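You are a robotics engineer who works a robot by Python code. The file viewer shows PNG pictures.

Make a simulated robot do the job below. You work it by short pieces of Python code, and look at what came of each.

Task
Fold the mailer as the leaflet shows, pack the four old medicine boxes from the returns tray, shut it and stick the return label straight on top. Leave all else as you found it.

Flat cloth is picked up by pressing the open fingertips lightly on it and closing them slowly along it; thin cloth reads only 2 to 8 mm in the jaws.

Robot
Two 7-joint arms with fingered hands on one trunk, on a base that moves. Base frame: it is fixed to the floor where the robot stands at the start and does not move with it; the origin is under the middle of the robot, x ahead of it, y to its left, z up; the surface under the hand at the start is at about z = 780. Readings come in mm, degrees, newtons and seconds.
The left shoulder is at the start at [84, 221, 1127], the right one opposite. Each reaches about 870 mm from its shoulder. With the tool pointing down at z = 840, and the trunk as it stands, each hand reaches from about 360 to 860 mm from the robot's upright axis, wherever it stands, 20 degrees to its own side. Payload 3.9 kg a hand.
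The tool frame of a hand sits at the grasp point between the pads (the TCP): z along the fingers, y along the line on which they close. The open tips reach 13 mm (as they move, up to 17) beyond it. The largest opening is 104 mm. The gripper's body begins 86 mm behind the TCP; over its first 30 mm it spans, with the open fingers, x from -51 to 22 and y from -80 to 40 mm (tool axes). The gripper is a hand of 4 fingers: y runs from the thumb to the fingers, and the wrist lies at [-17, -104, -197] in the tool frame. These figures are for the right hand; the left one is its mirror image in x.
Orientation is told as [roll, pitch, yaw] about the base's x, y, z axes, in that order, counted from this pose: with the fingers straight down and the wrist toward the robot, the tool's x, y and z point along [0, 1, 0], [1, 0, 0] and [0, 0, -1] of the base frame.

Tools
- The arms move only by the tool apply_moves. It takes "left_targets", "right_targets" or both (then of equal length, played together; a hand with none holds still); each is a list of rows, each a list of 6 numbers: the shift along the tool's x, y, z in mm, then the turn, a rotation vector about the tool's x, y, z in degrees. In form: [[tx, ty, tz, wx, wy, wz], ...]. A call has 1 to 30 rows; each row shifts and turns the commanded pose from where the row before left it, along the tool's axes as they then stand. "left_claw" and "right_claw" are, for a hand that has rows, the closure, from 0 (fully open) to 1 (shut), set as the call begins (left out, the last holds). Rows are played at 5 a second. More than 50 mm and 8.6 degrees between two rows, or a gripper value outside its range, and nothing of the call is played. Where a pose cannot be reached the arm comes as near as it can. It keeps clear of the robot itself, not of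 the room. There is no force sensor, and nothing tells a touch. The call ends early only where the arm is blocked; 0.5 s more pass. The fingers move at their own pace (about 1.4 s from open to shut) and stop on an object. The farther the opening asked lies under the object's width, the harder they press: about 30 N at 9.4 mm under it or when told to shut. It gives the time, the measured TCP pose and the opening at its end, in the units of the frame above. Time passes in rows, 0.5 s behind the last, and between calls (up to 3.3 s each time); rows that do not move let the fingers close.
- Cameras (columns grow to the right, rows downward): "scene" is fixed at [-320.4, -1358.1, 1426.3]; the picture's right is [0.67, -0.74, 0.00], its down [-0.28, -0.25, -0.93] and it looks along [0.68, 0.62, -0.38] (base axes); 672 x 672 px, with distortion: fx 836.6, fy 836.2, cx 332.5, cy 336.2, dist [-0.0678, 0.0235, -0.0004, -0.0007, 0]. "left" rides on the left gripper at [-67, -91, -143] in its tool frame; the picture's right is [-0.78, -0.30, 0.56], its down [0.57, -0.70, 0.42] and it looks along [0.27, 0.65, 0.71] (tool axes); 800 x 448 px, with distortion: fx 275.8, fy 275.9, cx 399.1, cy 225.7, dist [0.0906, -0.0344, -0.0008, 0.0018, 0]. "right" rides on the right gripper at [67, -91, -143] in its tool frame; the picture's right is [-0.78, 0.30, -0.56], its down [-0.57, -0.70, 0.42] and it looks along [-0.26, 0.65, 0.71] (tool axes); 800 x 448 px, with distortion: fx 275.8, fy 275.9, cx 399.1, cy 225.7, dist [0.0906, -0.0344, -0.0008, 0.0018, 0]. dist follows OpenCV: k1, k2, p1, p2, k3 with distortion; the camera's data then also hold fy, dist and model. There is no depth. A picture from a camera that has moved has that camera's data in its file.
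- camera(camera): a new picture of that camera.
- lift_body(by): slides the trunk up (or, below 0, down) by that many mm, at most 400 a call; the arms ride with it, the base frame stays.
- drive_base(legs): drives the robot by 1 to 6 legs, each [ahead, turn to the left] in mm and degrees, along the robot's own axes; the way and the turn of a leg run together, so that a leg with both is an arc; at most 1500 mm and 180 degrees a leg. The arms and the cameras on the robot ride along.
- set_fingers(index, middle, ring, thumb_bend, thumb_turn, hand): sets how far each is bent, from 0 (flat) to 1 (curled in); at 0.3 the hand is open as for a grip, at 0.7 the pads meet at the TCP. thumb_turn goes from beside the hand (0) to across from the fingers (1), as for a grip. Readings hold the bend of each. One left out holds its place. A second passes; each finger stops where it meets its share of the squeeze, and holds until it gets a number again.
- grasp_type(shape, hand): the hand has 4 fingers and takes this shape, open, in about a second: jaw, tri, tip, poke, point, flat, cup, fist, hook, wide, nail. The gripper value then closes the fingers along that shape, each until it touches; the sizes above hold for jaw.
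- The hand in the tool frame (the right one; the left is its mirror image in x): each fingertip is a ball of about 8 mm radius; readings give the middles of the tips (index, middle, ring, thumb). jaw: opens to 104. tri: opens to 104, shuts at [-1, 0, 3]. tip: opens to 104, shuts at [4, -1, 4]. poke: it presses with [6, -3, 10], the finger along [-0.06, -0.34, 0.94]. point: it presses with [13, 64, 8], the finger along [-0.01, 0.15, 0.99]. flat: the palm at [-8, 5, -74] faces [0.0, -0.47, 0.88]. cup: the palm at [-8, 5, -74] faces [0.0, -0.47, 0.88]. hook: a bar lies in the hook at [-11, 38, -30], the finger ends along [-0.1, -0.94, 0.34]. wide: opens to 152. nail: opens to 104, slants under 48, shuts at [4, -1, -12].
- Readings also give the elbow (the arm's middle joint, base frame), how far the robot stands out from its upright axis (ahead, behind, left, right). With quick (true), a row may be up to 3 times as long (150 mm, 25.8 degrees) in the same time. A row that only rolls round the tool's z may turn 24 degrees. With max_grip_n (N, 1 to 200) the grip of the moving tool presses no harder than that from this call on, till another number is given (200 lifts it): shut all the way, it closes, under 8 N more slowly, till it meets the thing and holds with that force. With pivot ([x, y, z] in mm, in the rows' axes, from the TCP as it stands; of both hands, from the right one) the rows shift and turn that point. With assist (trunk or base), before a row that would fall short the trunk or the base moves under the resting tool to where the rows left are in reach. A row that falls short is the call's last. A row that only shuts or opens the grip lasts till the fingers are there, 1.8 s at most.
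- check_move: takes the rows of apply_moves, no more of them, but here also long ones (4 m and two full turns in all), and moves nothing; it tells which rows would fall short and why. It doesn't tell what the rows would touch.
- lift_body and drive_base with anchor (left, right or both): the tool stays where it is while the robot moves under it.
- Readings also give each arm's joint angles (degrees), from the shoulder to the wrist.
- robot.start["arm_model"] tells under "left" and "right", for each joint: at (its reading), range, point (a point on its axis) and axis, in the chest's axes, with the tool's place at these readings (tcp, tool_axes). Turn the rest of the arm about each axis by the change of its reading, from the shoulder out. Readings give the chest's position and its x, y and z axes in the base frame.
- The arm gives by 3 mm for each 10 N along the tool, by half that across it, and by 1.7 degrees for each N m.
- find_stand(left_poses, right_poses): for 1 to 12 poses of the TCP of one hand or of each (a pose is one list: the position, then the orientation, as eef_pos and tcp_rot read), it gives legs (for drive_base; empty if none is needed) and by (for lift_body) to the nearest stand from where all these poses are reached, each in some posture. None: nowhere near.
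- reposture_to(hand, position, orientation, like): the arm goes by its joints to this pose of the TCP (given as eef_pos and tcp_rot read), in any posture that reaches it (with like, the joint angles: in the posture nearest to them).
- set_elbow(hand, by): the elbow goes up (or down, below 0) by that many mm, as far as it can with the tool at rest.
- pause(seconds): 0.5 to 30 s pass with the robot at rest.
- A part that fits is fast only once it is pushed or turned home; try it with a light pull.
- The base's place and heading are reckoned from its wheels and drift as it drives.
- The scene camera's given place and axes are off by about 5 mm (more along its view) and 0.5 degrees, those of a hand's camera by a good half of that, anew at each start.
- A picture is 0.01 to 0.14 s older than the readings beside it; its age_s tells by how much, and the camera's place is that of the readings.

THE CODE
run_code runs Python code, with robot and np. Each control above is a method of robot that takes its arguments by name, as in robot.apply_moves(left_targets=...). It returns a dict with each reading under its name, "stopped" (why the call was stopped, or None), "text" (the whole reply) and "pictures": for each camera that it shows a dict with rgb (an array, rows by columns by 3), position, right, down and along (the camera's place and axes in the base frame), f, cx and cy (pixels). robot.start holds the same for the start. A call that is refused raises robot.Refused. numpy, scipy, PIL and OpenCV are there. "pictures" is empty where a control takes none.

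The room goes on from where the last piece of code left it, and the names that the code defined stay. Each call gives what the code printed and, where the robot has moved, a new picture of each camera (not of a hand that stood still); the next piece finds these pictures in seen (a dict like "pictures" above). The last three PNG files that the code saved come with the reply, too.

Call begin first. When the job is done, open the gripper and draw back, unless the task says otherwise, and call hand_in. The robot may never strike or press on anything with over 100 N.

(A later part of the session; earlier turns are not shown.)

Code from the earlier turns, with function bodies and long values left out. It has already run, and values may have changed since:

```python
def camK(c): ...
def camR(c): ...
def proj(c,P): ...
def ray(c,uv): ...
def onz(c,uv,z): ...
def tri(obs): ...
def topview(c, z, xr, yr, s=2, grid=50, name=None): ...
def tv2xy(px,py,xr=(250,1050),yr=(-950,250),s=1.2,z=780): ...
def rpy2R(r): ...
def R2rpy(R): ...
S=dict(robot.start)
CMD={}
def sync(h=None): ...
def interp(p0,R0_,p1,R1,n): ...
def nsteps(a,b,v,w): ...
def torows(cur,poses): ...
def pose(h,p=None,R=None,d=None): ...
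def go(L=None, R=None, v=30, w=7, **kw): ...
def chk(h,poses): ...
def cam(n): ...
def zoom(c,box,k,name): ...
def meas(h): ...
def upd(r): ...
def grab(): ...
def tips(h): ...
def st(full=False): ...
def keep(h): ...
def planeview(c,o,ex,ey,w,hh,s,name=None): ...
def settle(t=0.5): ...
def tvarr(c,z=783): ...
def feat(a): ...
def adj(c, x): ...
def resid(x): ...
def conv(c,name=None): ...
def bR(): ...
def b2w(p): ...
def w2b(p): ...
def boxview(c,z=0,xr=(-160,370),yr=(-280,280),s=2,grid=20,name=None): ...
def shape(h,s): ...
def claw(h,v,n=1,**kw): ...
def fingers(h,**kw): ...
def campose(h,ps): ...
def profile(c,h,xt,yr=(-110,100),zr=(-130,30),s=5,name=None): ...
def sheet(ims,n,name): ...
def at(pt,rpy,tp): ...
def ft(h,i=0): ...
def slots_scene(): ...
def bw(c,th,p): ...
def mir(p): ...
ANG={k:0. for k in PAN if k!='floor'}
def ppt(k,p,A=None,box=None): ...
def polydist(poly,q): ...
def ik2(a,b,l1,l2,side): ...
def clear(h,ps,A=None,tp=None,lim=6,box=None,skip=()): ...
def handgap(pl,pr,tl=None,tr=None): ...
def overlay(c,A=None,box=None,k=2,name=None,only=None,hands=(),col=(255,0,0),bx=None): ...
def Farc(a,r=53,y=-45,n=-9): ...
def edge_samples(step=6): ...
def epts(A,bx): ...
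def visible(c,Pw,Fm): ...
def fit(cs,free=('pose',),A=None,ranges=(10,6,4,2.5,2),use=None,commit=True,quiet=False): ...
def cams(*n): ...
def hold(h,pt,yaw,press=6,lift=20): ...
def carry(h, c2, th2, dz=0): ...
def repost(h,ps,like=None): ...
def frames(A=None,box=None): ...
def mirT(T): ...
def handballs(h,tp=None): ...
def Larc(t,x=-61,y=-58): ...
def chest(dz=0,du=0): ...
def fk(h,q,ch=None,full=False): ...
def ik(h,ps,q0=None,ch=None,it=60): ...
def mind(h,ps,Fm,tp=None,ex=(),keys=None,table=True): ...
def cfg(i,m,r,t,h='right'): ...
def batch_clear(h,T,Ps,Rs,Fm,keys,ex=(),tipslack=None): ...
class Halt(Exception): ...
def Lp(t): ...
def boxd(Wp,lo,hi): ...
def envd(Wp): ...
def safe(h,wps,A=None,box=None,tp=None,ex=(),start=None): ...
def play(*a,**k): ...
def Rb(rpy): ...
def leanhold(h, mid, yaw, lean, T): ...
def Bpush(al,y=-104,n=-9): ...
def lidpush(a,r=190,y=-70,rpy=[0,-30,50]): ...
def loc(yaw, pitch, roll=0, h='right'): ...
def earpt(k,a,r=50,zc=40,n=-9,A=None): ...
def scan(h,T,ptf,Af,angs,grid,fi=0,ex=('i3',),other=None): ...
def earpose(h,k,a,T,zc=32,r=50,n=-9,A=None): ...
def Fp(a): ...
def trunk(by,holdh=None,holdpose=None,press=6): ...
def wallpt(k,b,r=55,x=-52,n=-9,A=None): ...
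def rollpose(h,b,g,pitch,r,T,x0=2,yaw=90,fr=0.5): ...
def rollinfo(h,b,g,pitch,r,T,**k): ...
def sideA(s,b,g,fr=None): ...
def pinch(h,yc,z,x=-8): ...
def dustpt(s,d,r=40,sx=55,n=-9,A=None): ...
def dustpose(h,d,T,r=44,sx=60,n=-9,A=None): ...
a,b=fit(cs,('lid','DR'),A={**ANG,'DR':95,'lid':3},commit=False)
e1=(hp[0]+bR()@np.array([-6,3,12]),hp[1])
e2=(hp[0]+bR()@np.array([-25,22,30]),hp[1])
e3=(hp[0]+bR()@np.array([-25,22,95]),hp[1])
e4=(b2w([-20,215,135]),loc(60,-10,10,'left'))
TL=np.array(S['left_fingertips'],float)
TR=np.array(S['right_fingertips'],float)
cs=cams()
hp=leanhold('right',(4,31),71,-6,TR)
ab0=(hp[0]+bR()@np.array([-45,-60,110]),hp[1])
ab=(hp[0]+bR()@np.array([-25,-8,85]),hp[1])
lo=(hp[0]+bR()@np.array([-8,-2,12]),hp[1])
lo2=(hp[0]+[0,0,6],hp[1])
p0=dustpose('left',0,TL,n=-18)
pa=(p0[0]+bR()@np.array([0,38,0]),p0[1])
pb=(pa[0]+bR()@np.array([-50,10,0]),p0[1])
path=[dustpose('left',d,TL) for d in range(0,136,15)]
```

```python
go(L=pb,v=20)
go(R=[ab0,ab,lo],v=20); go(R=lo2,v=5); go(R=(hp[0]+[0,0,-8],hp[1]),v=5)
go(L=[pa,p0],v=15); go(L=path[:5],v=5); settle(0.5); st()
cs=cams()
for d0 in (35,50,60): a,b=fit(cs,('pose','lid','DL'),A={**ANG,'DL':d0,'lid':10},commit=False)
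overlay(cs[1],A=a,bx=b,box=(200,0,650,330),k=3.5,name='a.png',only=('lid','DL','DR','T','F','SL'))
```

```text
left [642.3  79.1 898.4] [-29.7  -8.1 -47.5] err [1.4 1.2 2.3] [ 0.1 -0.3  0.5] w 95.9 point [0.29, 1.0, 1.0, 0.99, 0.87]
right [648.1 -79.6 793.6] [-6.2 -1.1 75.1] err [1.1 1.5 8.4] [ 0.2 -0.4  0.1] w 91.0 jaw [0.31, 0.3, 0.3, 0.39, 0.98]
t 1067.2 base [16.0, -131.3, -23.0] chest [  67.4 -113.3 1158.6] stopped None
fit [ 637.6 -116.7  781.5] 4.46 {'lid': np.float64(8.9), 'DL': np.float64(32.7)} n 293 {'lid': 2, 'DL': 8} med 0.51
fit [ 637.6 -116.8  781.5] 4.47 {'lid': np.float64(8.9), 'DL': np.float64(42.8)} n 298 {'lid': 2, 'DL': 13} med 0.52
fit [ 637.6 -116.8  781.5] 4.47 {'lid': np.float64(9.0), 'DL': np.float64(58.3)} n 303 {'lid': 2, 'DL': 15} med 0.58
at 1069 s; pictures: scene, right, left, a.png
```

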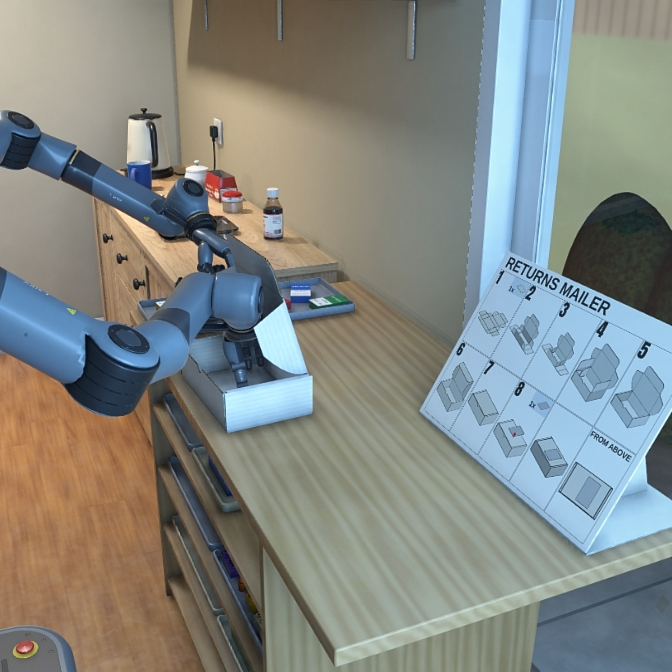

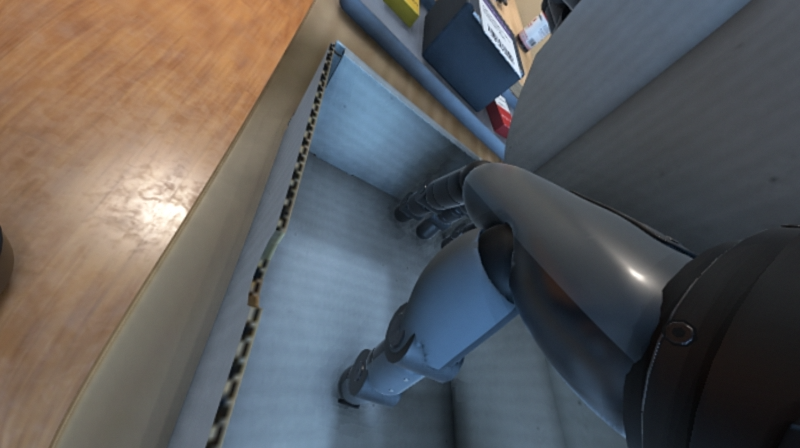

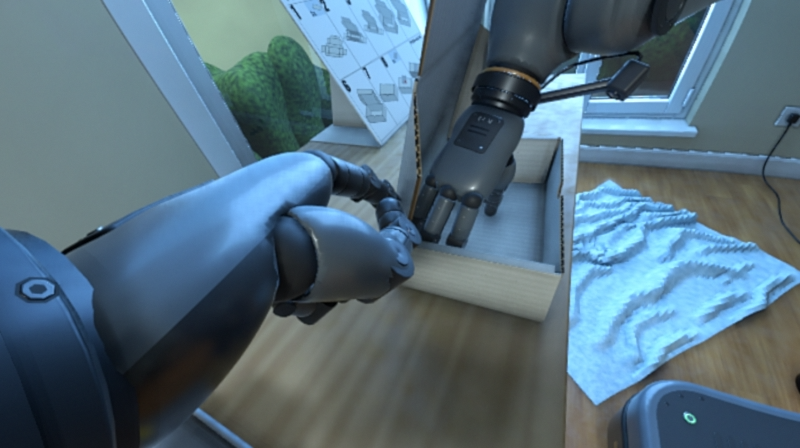

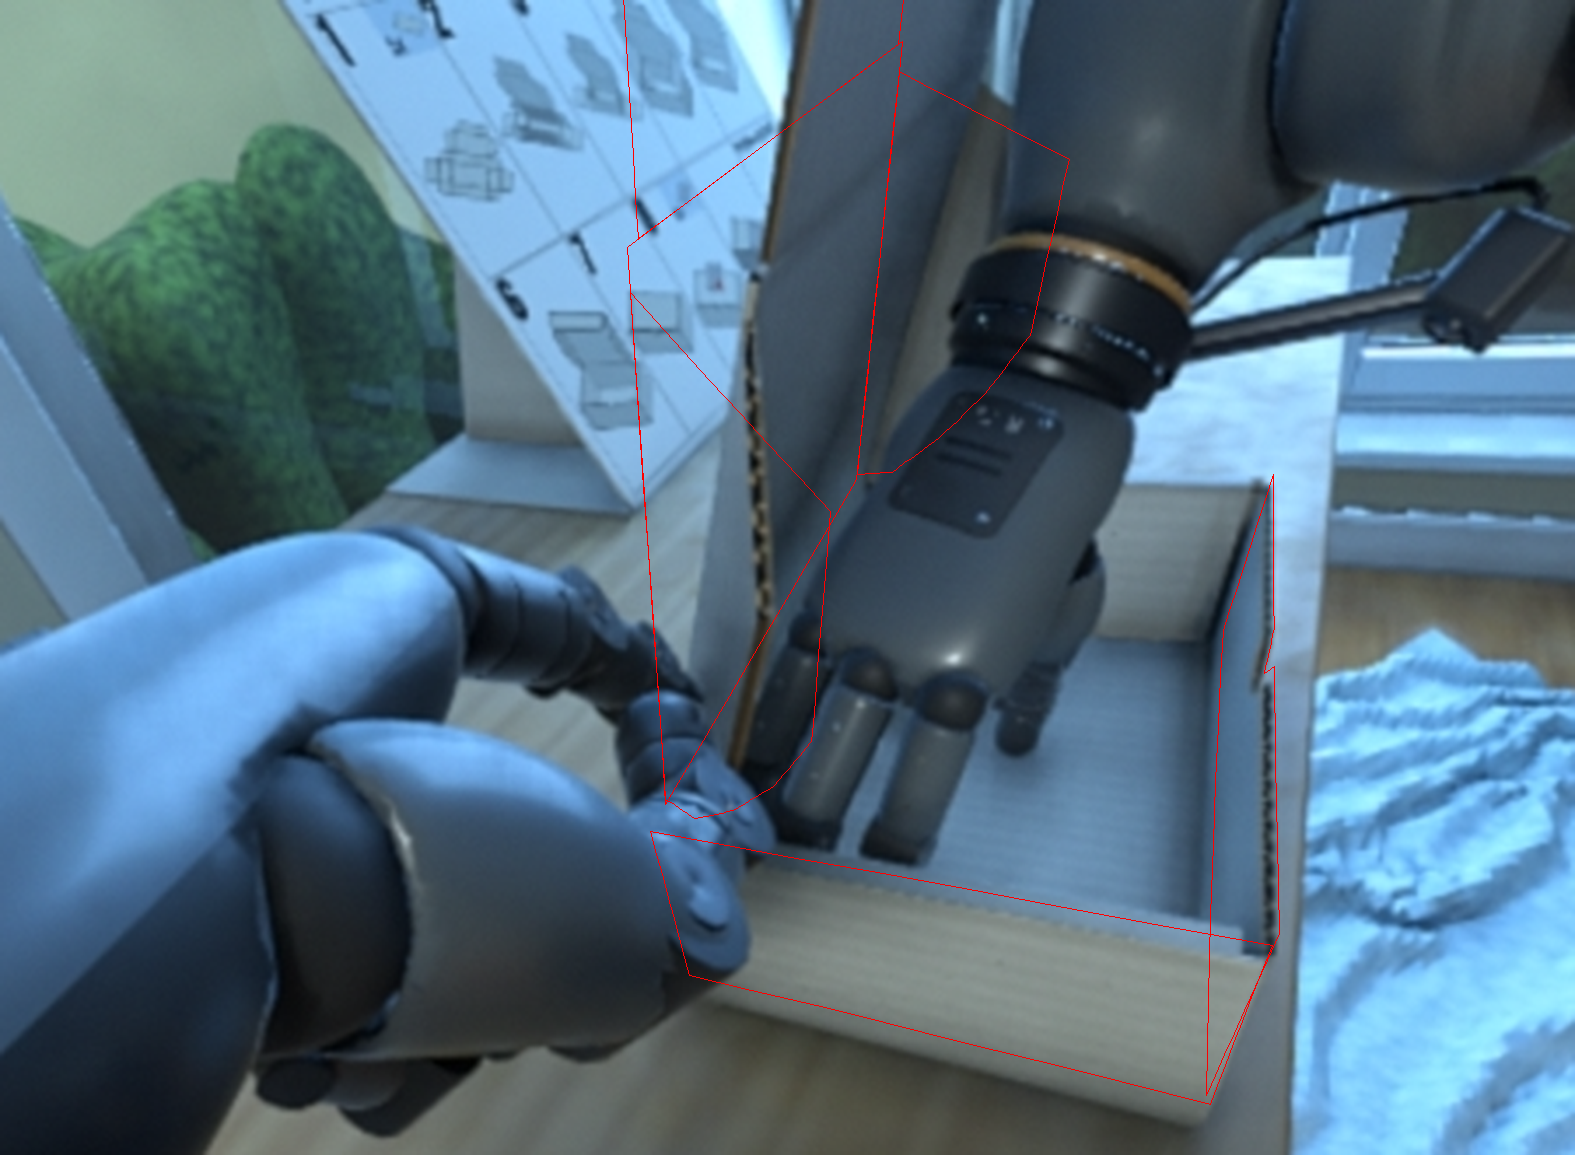

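```python
for l0,d0 in ((20,15),(25,20),(30,25)): a,b=fit(cs,('lid','DL','DR','T'),A={**ANG,'DL':d0,'lid':l0},commit=False)
a,b=fit(cs,('lid','DL'),A={**ANG,'DL':20,'lid':25},commit=False)
overlay(cs[1],A=a,bx=b,box=(200,0,650,330),k=3.5,name='a.png',only=('lid','DL','DR','T','F','SL')); overlay(cs[0],A=a,bx=b,box=(140,180,380,450),k=4,name='b.png',only=('lid','DL','DR','T','F','SL'))
print(clear('right',meas('right'),a,lim=12), clear('left',meas('left'),a,lim=12))
R_,t_=frames(a)['DL']; print((tips('left')[0]-t_)@R_)
```

```text
fit [ 638.6 -111.3  781.5] 4.02 {'lid': np.float64(21.3), 'DL': np.float64(13.6), 'DR': np.float64(104.4), 'T': np.float64(-6.9)} n 308 {'lid': 3, 'DL': 10, 'DR': 32, 'T': 51} med 0.6
fit [ 638.6 -111.3  781.5] 4.02 {'lid': np.float64(21.2), 'DL': np.float64(29.3), 'DR': np.float64(104.4), 'T': np.float64(22.6)} n 299 {'lid': 3, 'DL': 24, 'DR': 32, 'T': 28} med 0.6
fit [ 638.6 -111.3  781.5] 4.02 {'lid': np.float64(31.8), 'DL': np.float64(17.5), 'DR': np.float64(122.5), 'T': np.float64(1.2)} n 287 {'lid': 2, 'DL': 19, 'DR': 23, 'T': 31} med 0.6
fit [ 638.6 -111.3  781.5] 4.02 {'lid': np.float64(21.1), 'DL': np.float64(29.5)} n 287 {'lid': 3, 'DL': 23} med 0.61
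{'floor': ('m3', 1.6), 'B': ('r3', 2.1), 'lid': ('palm', 5.4), 'T': ('wrist', 2.5), 'eBL': ('i3', 9.9), 'IL': ('i3', 10.1), 'DR': ('wrist', 6.0), 'table': ('m3', 3.1)} {'DL': ('i3', 0.5)}
[214.7 134.6  -9.3]
at 1069 s; pictures: a.png, b.png
```

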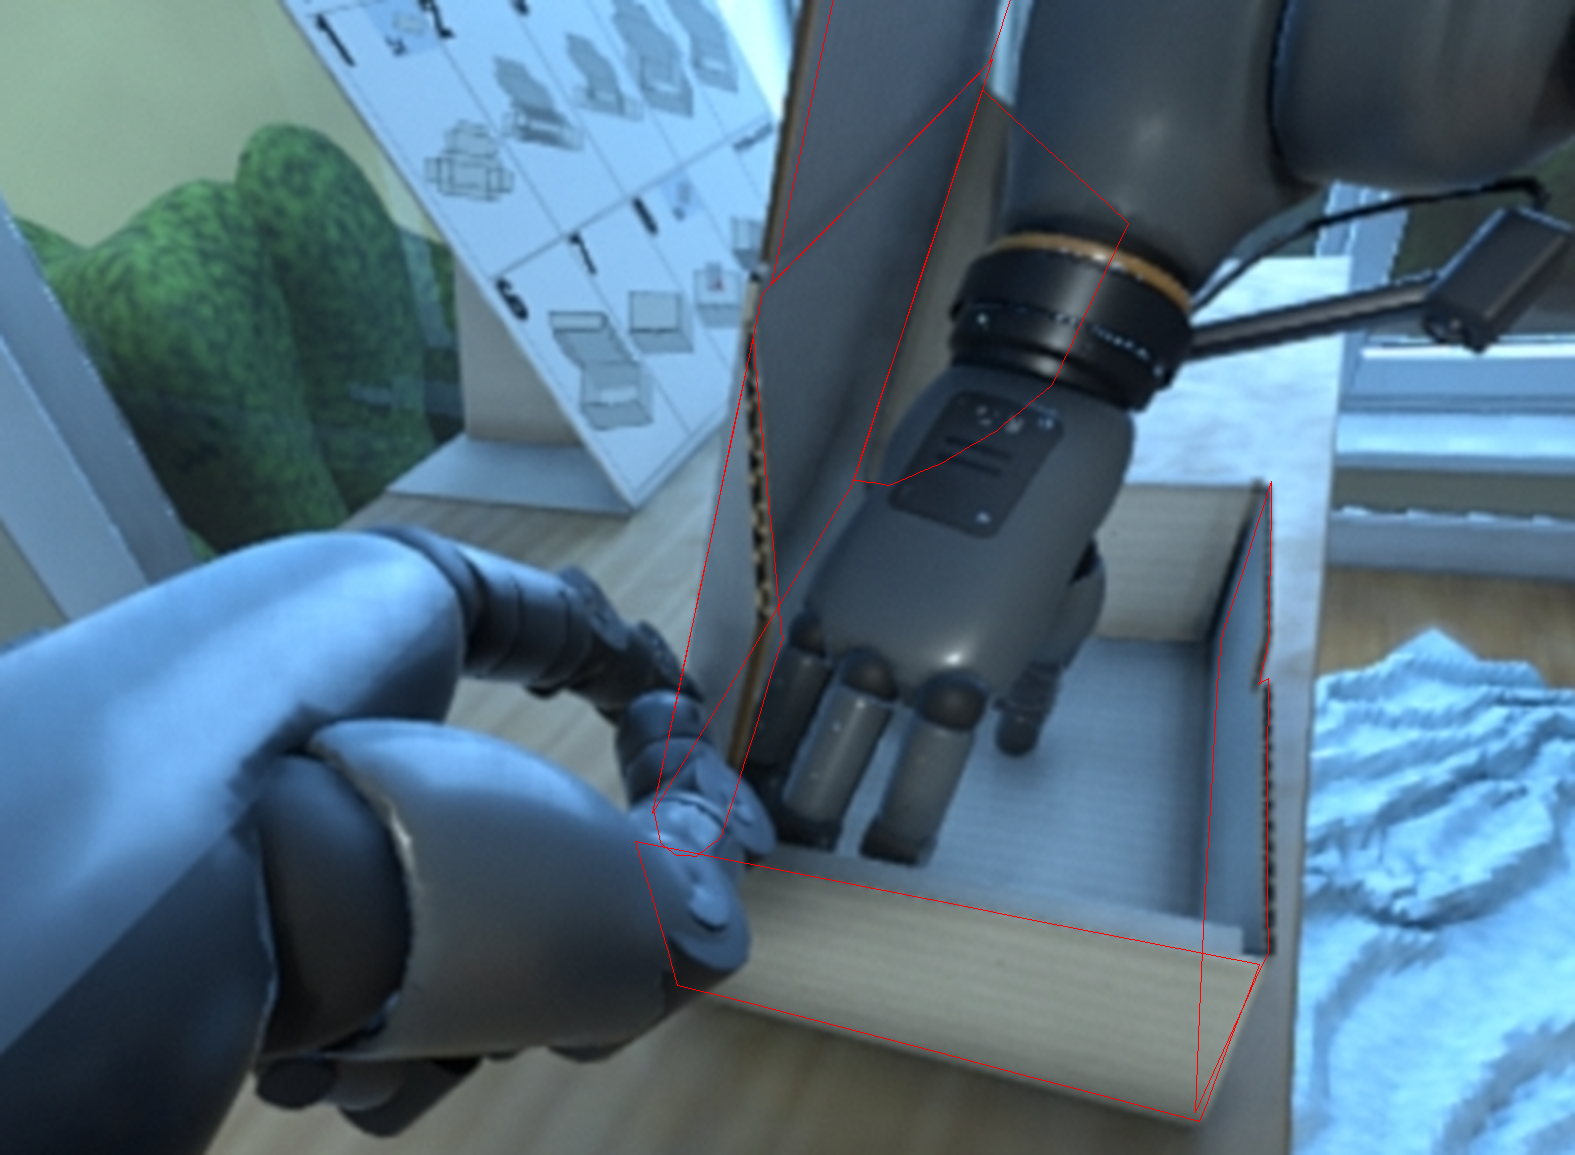

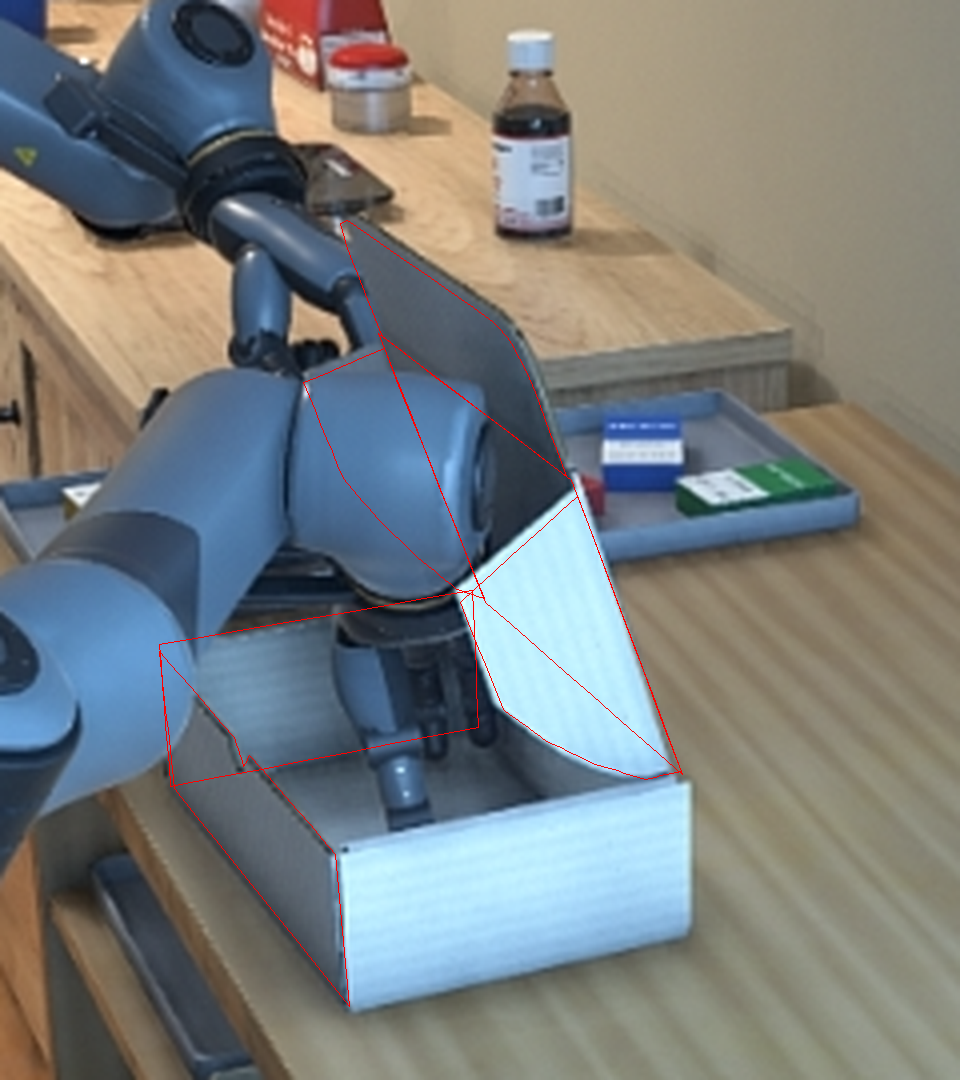

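```python
seq=[(32,21,36,70),(45,21,40,68),(60,20,42,66),(75,16,42,64),(90,11,42,62),(105,7,42,60)]
pp=[dustpose('left',d,TL,r=r,sx=s_,A={**ANG,'lid':l}) for d,l,r,s_ in seq]
print([w2b(p[0]+p[1]@TL[0]).round(0).tolist() for p in pp],[handgap(p,hp,TL,TR)[0] for p in pp])
go(L=pp,v=5); settle(0.5); st()
cs=cams()
for l0,d0 in ((5,100),(12,95),(18,95)): a,b=fit(cs,('lid','DL'),A={**ANG,'DL':d0,'lid':l0},commit=False)
zoom(cs[1],(200,0,650,330),3.5,'a.png')
```

```text
[[43.0, 140.0, 129.0], [33.0, 140.0, 124.0], [26.0, 134.0, 119.0], [24.0, 125.0, 119.0], [25.0, 114.0, 121.0], [28.0, 103.0, 122.0]] [72.8, 68.1, 61.0, 53.9, 46.7, 39.0]
left [628.1  46.8 894.4] [-29.7  -8.2 -48.1] err [-1.8  1.8  1.7] [ 0.  -0.4 -0.1] w 0.0 point [0.28, 1.0, 1.0, 0.99, 0.87]
right [648.  -79.7 793.7] [-6.3 -1.  75. ] err [0.9 1.3 8.5] [ 0.1 -0.5  0. ] w 90.1 jaw [0.31, 0.3, 0.3, 0.4, 0.98]
t 1075.9 base [16.0, -131.3, -23.0] chest [  67.7 -113.9 1165.6] stopped None
fit [ 638.6 -111.3  781.5] 4.02 {'lid': np.float64(6.3), 'DL': np.float64(102.3)} n 317 {'lid': 2, 'DL': 17} med 0.7
fit [ 638.6 -111.3  781.5] 4.02 {'lid': np.float64(11.3), 'DL': np.float64(97.5)} n 348 {'lid': 6, 'DL': 11} med 0.6
fit [ 638.6 -111.3  781.5] 4.02 {'lid': np.float64(17.9), 'DL': np.float64(78.7)} n 321 {'lid': 4, 'DL': 17} med 0.62
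at 1078 s; pictures: scene, left, a.png
```

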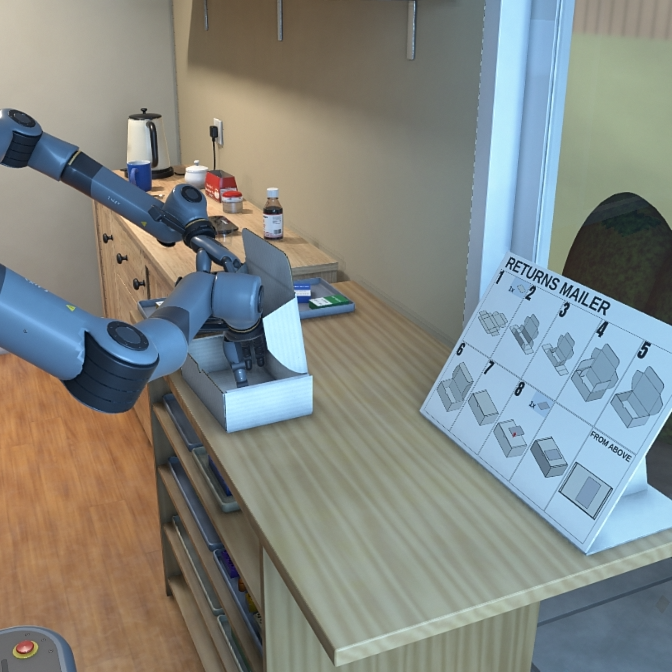

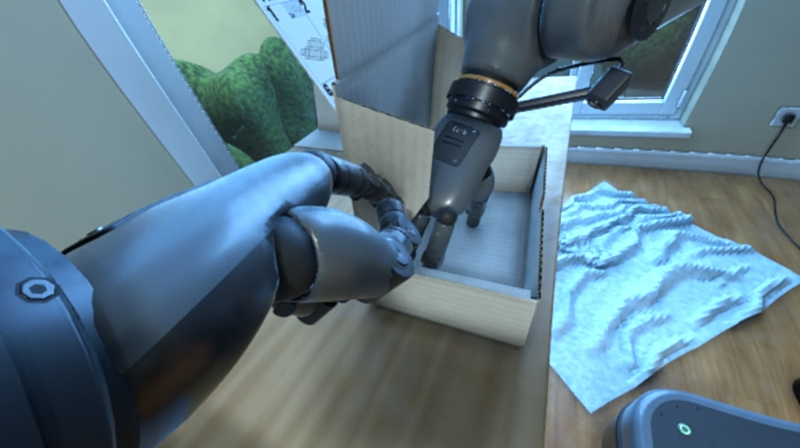

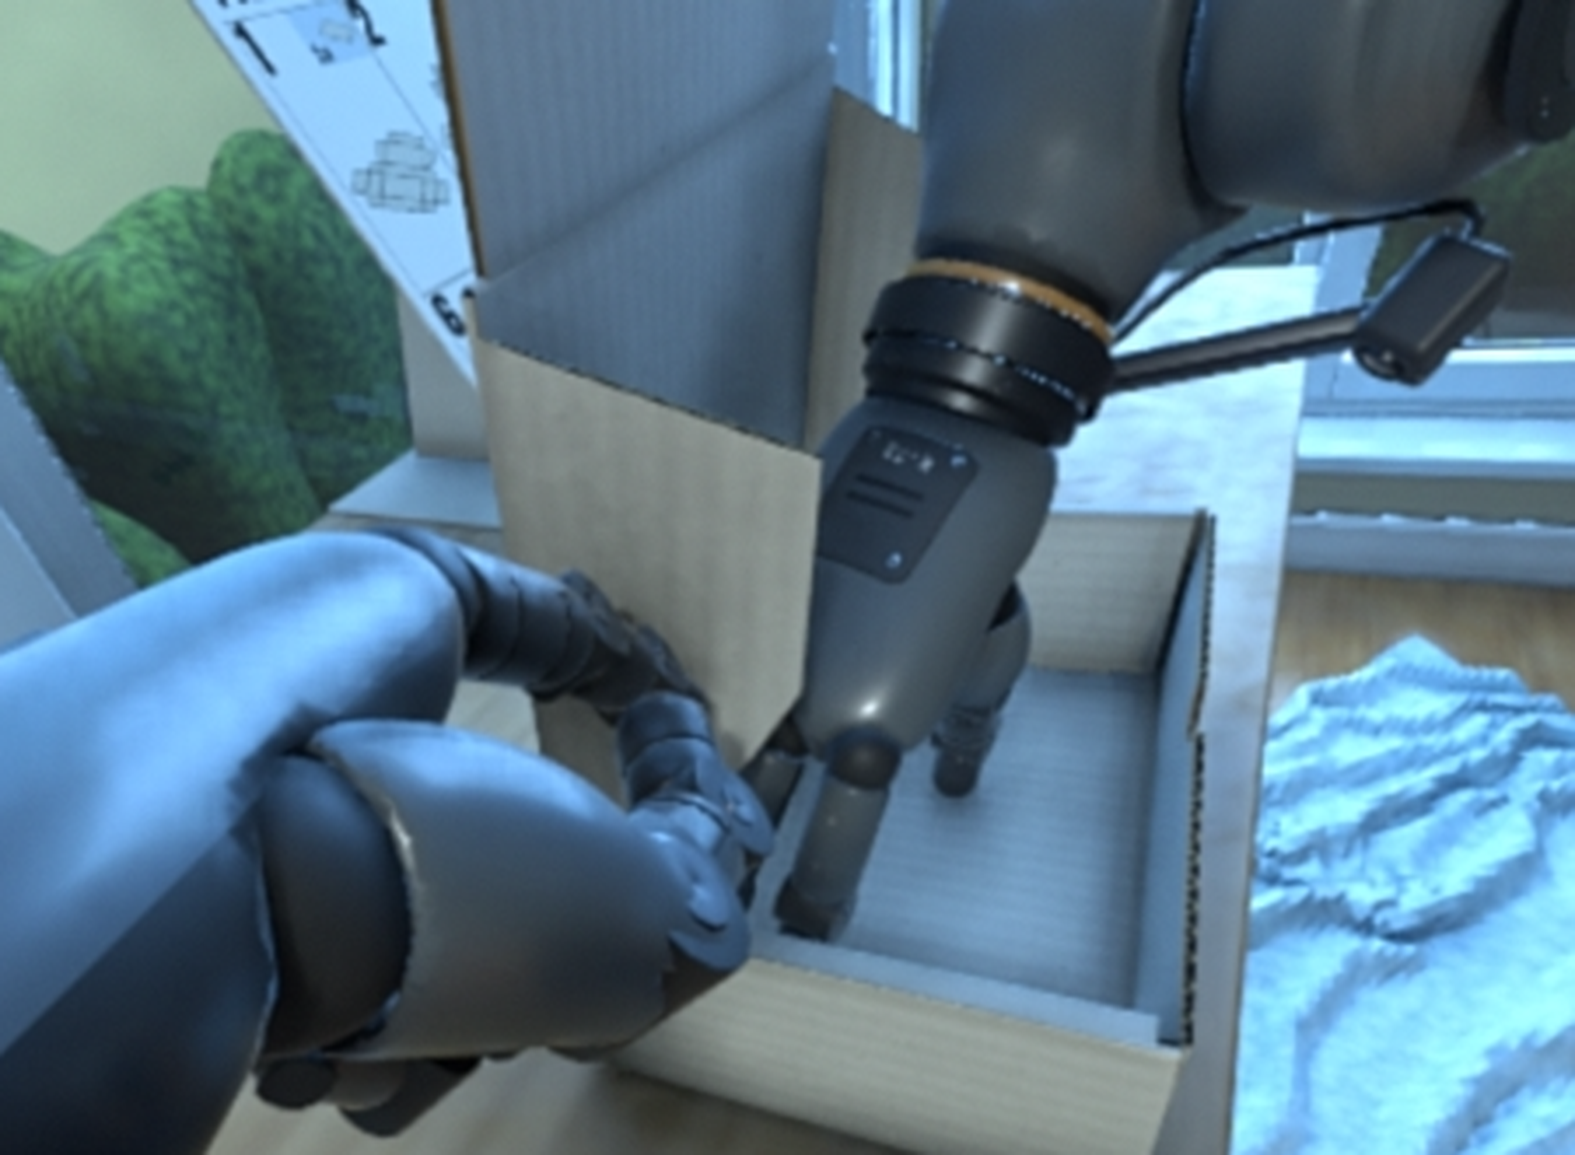

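```python
pp=[dustpose('left',d,TL,r=r,sx=s_,A={**ANG,'lid':l}) for d,l,r,s_ in [(117,8,41,60),(130,6,40,60)]]
print([handgap(p,hp,TL,TR)[0] for p in pp], clear('right',meas('right'),{**ANG,'lid':8,'DL':130},lim=20))
go(L=pp,v=4); settle(3.5); st()
cs=cams(); a,b=fit(cs,('lid','DL'),A={**ANG,'DL':125,'lid':7},commit=False)
settle(1)
go(L=[dustpose('left',d,TL,A={**ANG,'lid':7}) for d in (110,95,80)],v=6); go(L=pose('left',d=bR()@np.array([-15,35,0])),v=12); settle(0.5)
cs=cams()
for d0 in (85,95,105): a,b=fit(cs,('lid','DL','DR'),A={**ANG,'DL':d0,'lid':7},commit=False)
overlay(cs[2],A=a,bx=b,k=2,name='a.png',only=('lid','DL','DR','T','F','SL'))
```

```text
[32.4, 28.9] {'floor': ('m3', 1.6), 'B': ('r3', 2.2), 'lid': ('r1', 11.1), 'eBL': ('i3', 10.0), 'DL': ('m1', 15.4), 'SL': ('i3', 16.3), 'PL': ('m1', 17.7), 'IL': ('i3', 10.3), 'DR': ('wrist', 6.1), 'table': ('m3', 3.1)}
left [637.8  29.4 897.4] [-29.7  -8.2 -48.1] err [-0.7  0.5  3.4] [ 0.  -0.4 -0.1] w 95.9 point [0.3, 1.0, 1.0, 0.99, 0.87]
right [647.5 -79.1 794.2] [-6.3 -1.  75.2] err [0.5 2.  9. ] [ 0.1 -0.5  0.2] w 89.7 jaw [0.31, 0.3, 0.3, 0.4, 0.98]
t 1086.0 base [16.0, -131.3, -23.0] chest [  67.7 -113.9 1165.6] stopped None
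fit [ 638.6 -111.3  781.5] 4.02 {'lid': np.float64(5.6), 'DL': np.float64(129.2)} n 387 {'lid': 7, 'DL': 30} med 0.72
fit [ 638.6 -111.3  781.5] 4.02 {'lid': np.float64(8.0), 'DL': np.float64(102.6), 'DR': np.float64(105.5)} n 373 {'lid': 8, 'DL': 30, 'DR': 30} med 0.62
fit [ 638.6 -111.3  781.5] 4.02 {'lid': np.float64(8.0), 'DL': np.float64(102.6), 'DR': np.float64(105.5)} n 373 {'lid': 8, 'DL': 30, 'DR': 30} med 0.62
fit [ 638.6 -111.3  781.5] 4.02 {'lid': np.float64(8.0), 'DL': np.float64(102.5), 'DR': np.float64(105.5)} n 373 {'lid': 8, 'DL': 30, 'DR': 30} med 0.62
at 1097 s; pictures: scene, left, a.png
```

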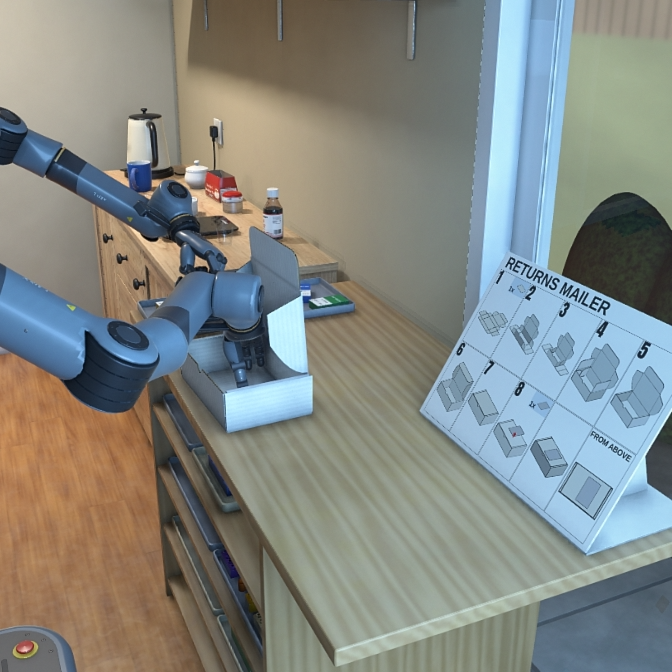

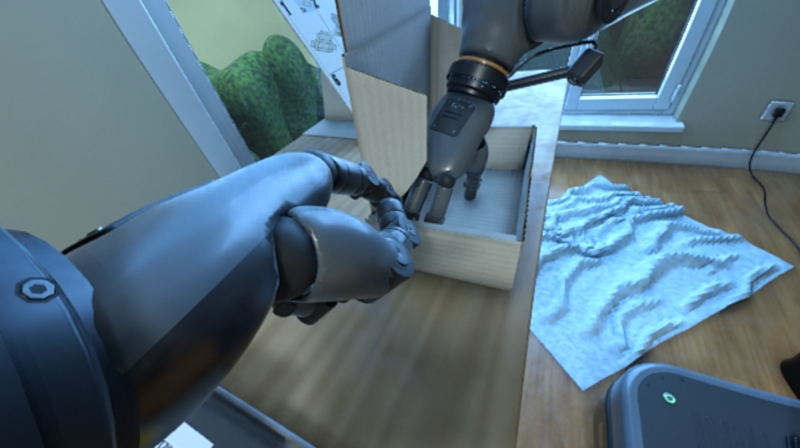

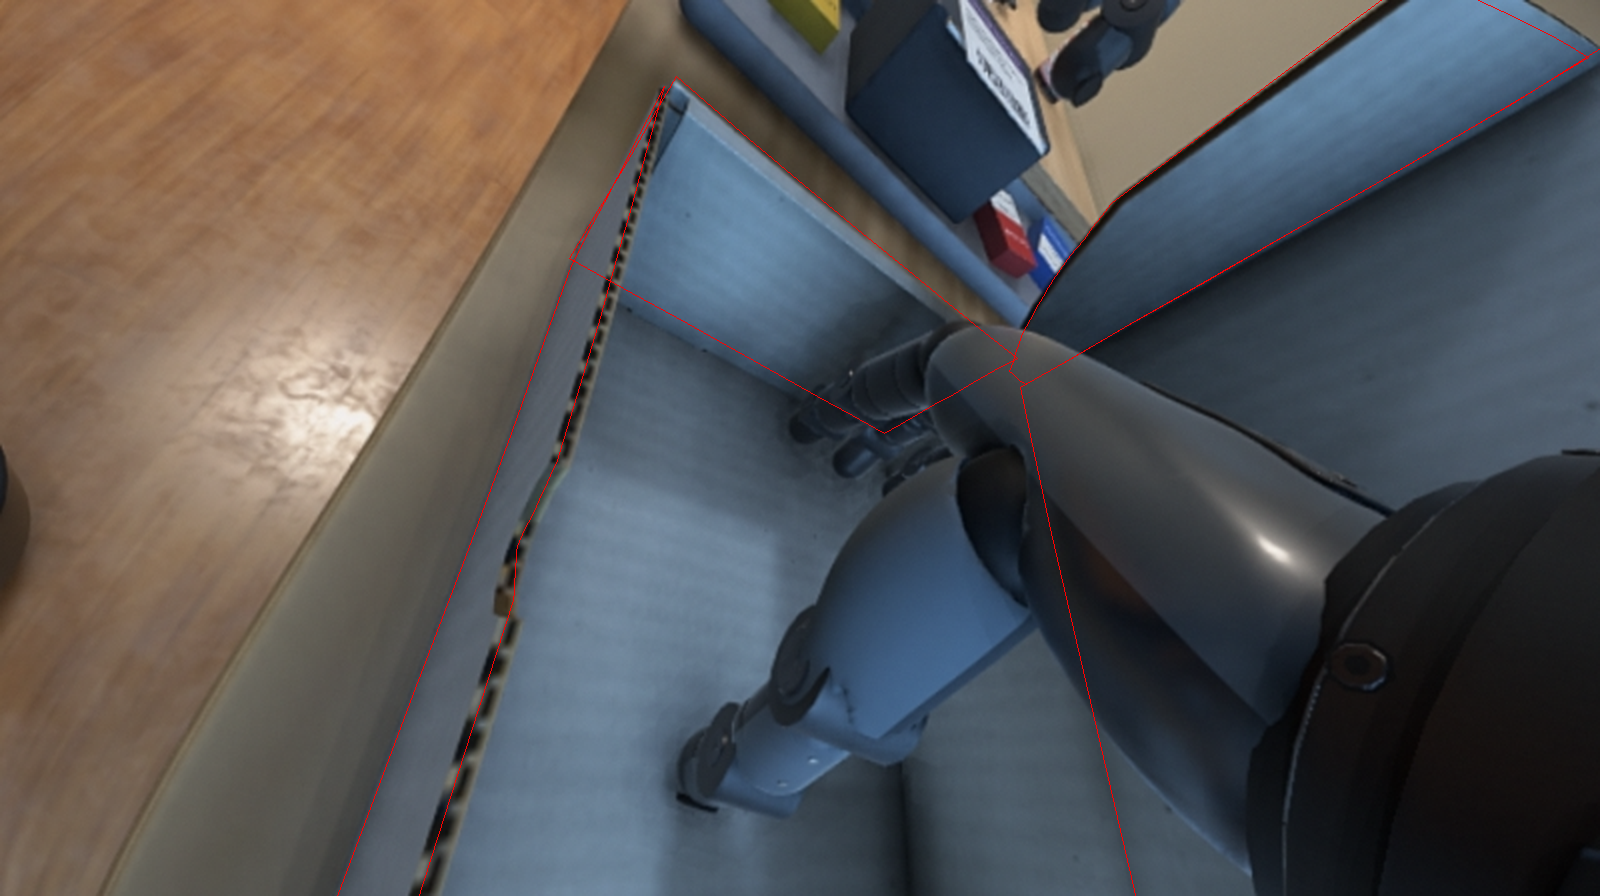

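```python
ANG.update(lid=8.,DL=102.,DR=99.)
e1=(hp[0]+bR()@np.array([-6,-3,12]),hp[1]); e2=(hp[0]+bR()@np.array([-30,-22,30]),hp[1]); e3=(hp[0]+bR()@np.array([-35,-22,100]),hp[1])
r1=pinch('right',112,110,x=-42); r2=pinch('right',112,42,x=-42)
TRh=np.array([[8.9,27.5,5.],[-11.,28.8,4.1],[-32.1,29.3,0],[0.3,-29.6,1.6]])
print(safe('right',[e2,e3,r1],tp=TR,start=e1),safe('right',[r2],tp=TRh,start=r1),chk('right',[e1,e2,e3,r1,r2]))
TLc=mirT(np.array([[7,8.5,4],[-11,8.5,4],[-30,8.5,0],[0,-9,3.]])); TLh=mirT(TRh)
def tuckpose(l,t,pitch,r=42,y=0,yaw=0):
    return at(ppt('T',[286.5+r,y,0],{**ANG,'lid':l,'T':t}),loc(yaw,pitch,0,'left'),[0,0,3])
seqT=[(8,0,-12),(8,15,-30),(6,35,-45),(2,55,-55),(-3,75,-63),(-8,90,-68),(-10,100,-72)]
PT=[tuckpose(*s) for s in seqT]
for s,p in zip(seqT,PT):
    A={**ANG,'lid':s[0],'T':s[1]}
    print(s,w2b(p[0]).round(0),mind('left',p,frames(A),TLc,ex=('i3','m3','r3','t3')),handgap(p,r2,TLc,TRh))
ta=tuckpose(8,0,-12,r=100); l0=(b2w([-40,150,300]),loc(20,-12,0,'left'))
print(safe('left',[l0,ta],tp=TL),safe('left',[PT[0]],tp=TLh,start=ta)); print(chk('left',[l0,ta]+PT))
```

```text
((6.2, 'DR', 'palm', 2), (193.7, 'tray', 'm2', 0)) ((-1.7, 'DR', 'palm', 0), (262.7, 'leaf', 'r3', 0)) every row is in reach
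right fingertips at the last pose, as now bent (base frame): [[470.0, -392.0, 821.0], [492.0, -399.0, 819.0], [514.0, -408.0, 823.0], [441.0, -505.0, 822.0]]
(8, 0, -12) [ 55.   0. 255.] (1.0, 'T', 'i2') (140.0, 'cam', 'wrist')
(8, 15, -30) [ 44.  -0. 252.] (0.4, 'T', 'i2') (126.8, 'cam', 'wrist')
(6, 35, -45) [ 37.   0. 245.] (1.0, 'T', 'i2') (120.3, 'cam', 'wrist')
(2, 55, -55) [ 39.  -0. 237.] (2.3, 'T', 'i2') (111.6, 'cam', 'wrist')
(-3, 75, -63) [ 46.  -0. 226.] (3.6, 'T', 'i2') (83.2, 'cam', 'palm')
(-8, 90, -68) [ 57.  -0. 217.] (2.1, 'T', 't2') (58.7, 'cam', 'palm')
(-10, 100, -72) [ 61.  -0. 210.] (0.6, 'T', 't2') (41.6, 'cam', 'palm')
((31.2, 'T', 'i3', 1), (75.3, 'disp', 'r2', 0)) ((18.8, 'T', 'i3', 0), (313.7, 'leaf', 'i3', 0))
left hand would fall short: row 2, 3, 4, 5, 6, 7, 8, 9 (row 2: joint 5, 7 at its end (1 is at the shoulder); short by 162.0 mm and 19.0 degrees; the last pose is in reach with the trunk moved by -100.0 mm; with assist the robot looks for a place from which the rows are in reach)
left fingertips at the last pose, as now bent (base frame): [[608.0, -400.0, 1054.0], [547.0, -352.0, 1004.0], [548.0, -332.0, 1003.0], [573.0, -393.0, 1030.0]]
at 1101 s; pictures: scene
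```

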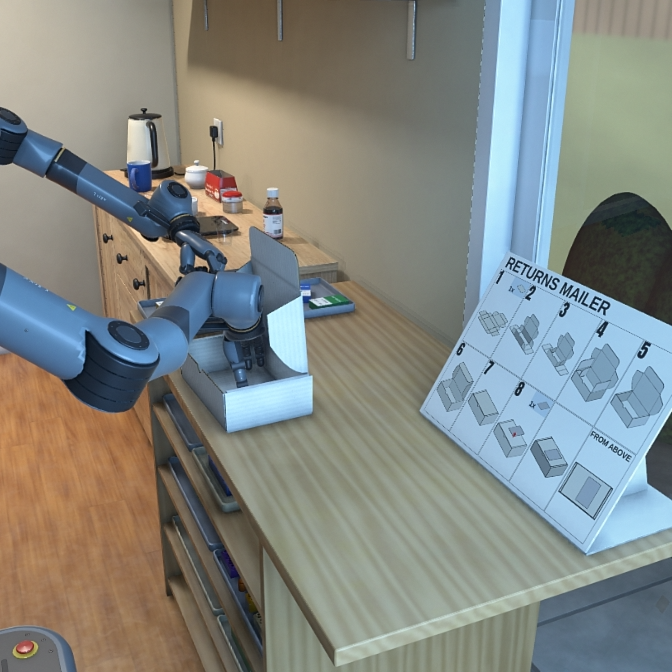

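```python
def pinchl(h,z,x,roll): 
    sg=1 if h=='left' else -1
    return (b2w([x,sg*112,z]),loc(90,0,roll,h))
r1=pinchl('right',105,-58,-12); r2=pinchl('right',42,-42,-12)
print(safe('right',[e2,e3,r1],tp=TR,start=e1),safe('right',[r2],tp=TRh,start=r1),clear('right',r2,tp=mirT(TLc),lim=15),chk('right',[e1,e2,e3,r1,r2]))
PT=[tuckpose(*s,y=35) for s in seqT]; ta=tuckpose(8,0,-12,r=100,y=35)
for q0 in ([25,45,-30,115,45,-70,20],[20,30,-20,90,0,-40,0],[20,30,-20,90,100,-40,-100]):
    q=np.array(q0,float); print('--')
    for p in [ta]+PT:
        q,e=ik('left',p,q); print(q.round(0),round(e,1))
```

```text
((12.4, 'DR', 'wrist', 0), (193.7, 'tray', 'm2', 0)) ((8.6, 'F', 'i2', 0), (264.4, 'leaf', 'r3', 0)) {'F': ('i1', 9.4), 'eFR': ('t3', -1.6), 'eBR': ('r3', 10.5), 'SR': ('t3', -4.0), 'PR': ('t2', 2.2), 'IR': ('m3', -2.6)} every row is in reach
right fingertips at the last pose, as now bent (base frame): [[471.0, -392.0, 818.0], [492.0, -399.0, 821.0], [513.0, -408.0, 830.0], [441.0, -506.0, 822.0]]
--
[  58.   27.  -39.  109.   21. -103.   60.] 0.0
[ 52.  28. -43. 109.  16. -96.  62.] 0.0
[ 46.  33. -52. 116.  -5. -88.  70.] 0.0
[ 41.  36. -59. 116. -26. -81.  80.] 0.4
[ 39.  37. -63. 112. -41. -77.  89.] 0.1
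[ 38.  37. -66. 106. -52. -74.  97.] 0.1
[ 39.  36. -68. 100. -59. -74. 104.] 0.0
[ 39.  36. -69.  95. -64. -74. 109.] 0.0
--
[  49.   -1.  -22.  103.   -9. -105.   34.] 0.1
[ 41.   0. -25. 102. -11. -98.  36.] 0.0
[ 29.   5. -35. 111. -25. -82.  43.] 0.0
[ 21.  11. -41. 112. -42. -67.  55.] 0.0
[ 17.  14. -42. 109. -56. -58.  68.] 0.3
[ 16.  17. -43. 103. -70. -52.  83.] 0.2
[ 17.  18. -43.  97. -79. -51.  94.] 0.0
[ 19.  20. -44.  93. -85. -52. 102.] 0.0
--
[  47.  -17.  -11.   99.  -26. -100.   21.] 0.0
[ 38. -17. -15.  99. -26. -93.  22.] 0.0
[ 22. -13. -26. 109. -37. -74.  28.] 0.0
[ 11.  -7. -33. 111. -50. -56.  40.] 0.0
[  6.  -3. -33. 107. -64. -43.  56.] 0.5
[  6.   0. -32. 102. -82. -36.  77.] 0.0
[  8.   4. -31.  97. -93. -37.  92.] 0.0
[  10.    8.  -32.   93. -100.  -40.  103.] 0.0
at 1103 s; pictures: scene
```

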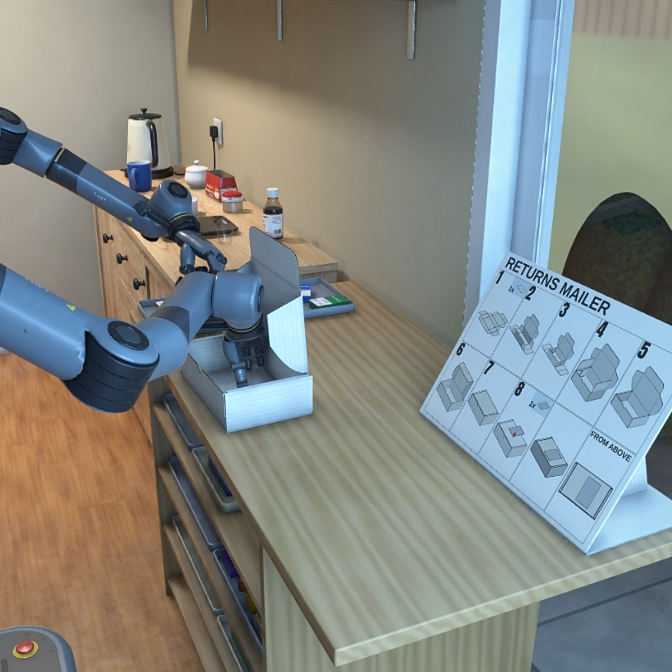

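```python
lf=(np.array([470,180,1010.]),rpy2R([0,-25,-40]))
print(safe('left',[(CMD['left'][0]+[-30,30,40],CMD['left'][1]),lf],tp=TL),chk('left',[lf]))
go(L=[(CMD['left'][0]+[-30,30,40],CMD['left'][1]),lf],v=30)
repost('left',(np.array([480,170,1010.]),rpy2R([0,-30,-15])),like=[10,25,-25,125,10,-75,20])
shape('left','jaw'); claw('left',0.45,n=3)
go(R=(hp[0]+[0,0,6],hp[1]),v=7); go(R=[e1,e2,e3,r1],v=20); claw('right',0.6,n=4); settle(0.5)
cs=cams(); fit(cs,('pose','lid','DL','DR','T')); st(True)
r2=pinchl('right',42,-42,-12)
go(R=r2,v=12); claw('right',1.0,n=4,max_grip_n=22); go(R=(r2[0]+[0,0,-3],r2[1]),v=3); settle(0.5); st()
TL=np.array(S['left_fingertips'],float); print(TL)
cs=cams(); fit(cs,('pose','lid','DL','DR','T'))
```

```text
((57.7, 'DL', 'i3', 0), (69.1, 'disp', 'r2', 0)) every row is in reach
left fingertips at the last pose, as now bent (base frame): [[515.0, -83.0, 1039.0], [499.0, 6.0, 1060.0], [514.0, 19.0, 1063.0], [493.0, -48.0, 1049.0]]
fit [ 639.3 -109.6  781.5] 4.26 {'lid': np.float64(9.4), 'DL': np.float64(104.7), 'DR': np.float64(94.9), 'T': np.float64(-8.3)} n 560 {'lid': 6, 'DL': 51, 'DR': 67, 'T': 102} med 0.54
left [ 481.7  169.7 1009.2] [ -0.1 -29.9 -15.2] err [ 1.7 -0.3 -0.8] [-0.1  0.1 -0.2] w 57.6 jaw [0.48, 0.48, 0.48, 0.47, 1.0]
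   joints [-38.4, 48.6, 36.5, 140.2, -105.8, 41.7, 172.0] elbow [  -9.3  324.3 1023.4] 
   tips [[511.3, 151.5, 1023.7], [516.4, 171.5, 1024.2], [520.4, 193.3, 1027.0], [451.9, 177.4, 988.6]]
right [ 589.  -226.5  883.2] [-12.   0.  94.] err [ 0.4  0.6 -3.3] [ 0. -0. -0.] w 41.2 jaw [0.54, 0.54, 0.54, 0.54, 1.0]
   joints [39.3, 65.6, -44.2, 119.0, 90.0, -57.6, -46.0] elbow [ 306.8 -566.7 1087.9] 
   tips [[579.2, -198.7, 877.6], [598.9, -197.0, 882.0], [618.0, -195.7, 889.8], [591.8, -256.6, 880.1]]
t 1123.5 base [16.0, -131.3, -23.0] chest [  69.2 -113.7 1162.8] stopped None
left [ 481.4  169.7 1009.3] [ -0.1 -29.9 -15.2] err [ 1.4 -0.3 -0.7] [-0.1  0.1 -0.2] w 57.6 jaw [0.48, 0.48, 0.48, 0.47, 1.0]
right [ 607.4 -223.4  820.5] [-12.1  -0.1  94.4] err [1.6 1.1 0. ] [ 0.1 -0.1  0.1] w 2.2 jaw [0.69, 0.7, 0.7, 0.68, 1.0]
t 1128.4 base [16.0, -131.3, -23.0] chest [  68.8 -113.7 1162.8] stopped None
[[ -9.8  36.1   4. ]
 [ 10.8  36.1   3.4]
 [ 32.9  35.9   0. ]
 [ -0.4 -36.9   2.5]]
fit [ 647.4 -111.8  781.5] 0.55 {'lid': np.float64(9.7), 'DL': np.float64(103.6), 'DR': np.float64(94.1), 'T': np.float64(-6.7)} n 479 {'lid': 7, 'DL': 60, 'DR': 55, 'T': 88} med 0.58
at 1128 s; pictures: scene, right, left
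```

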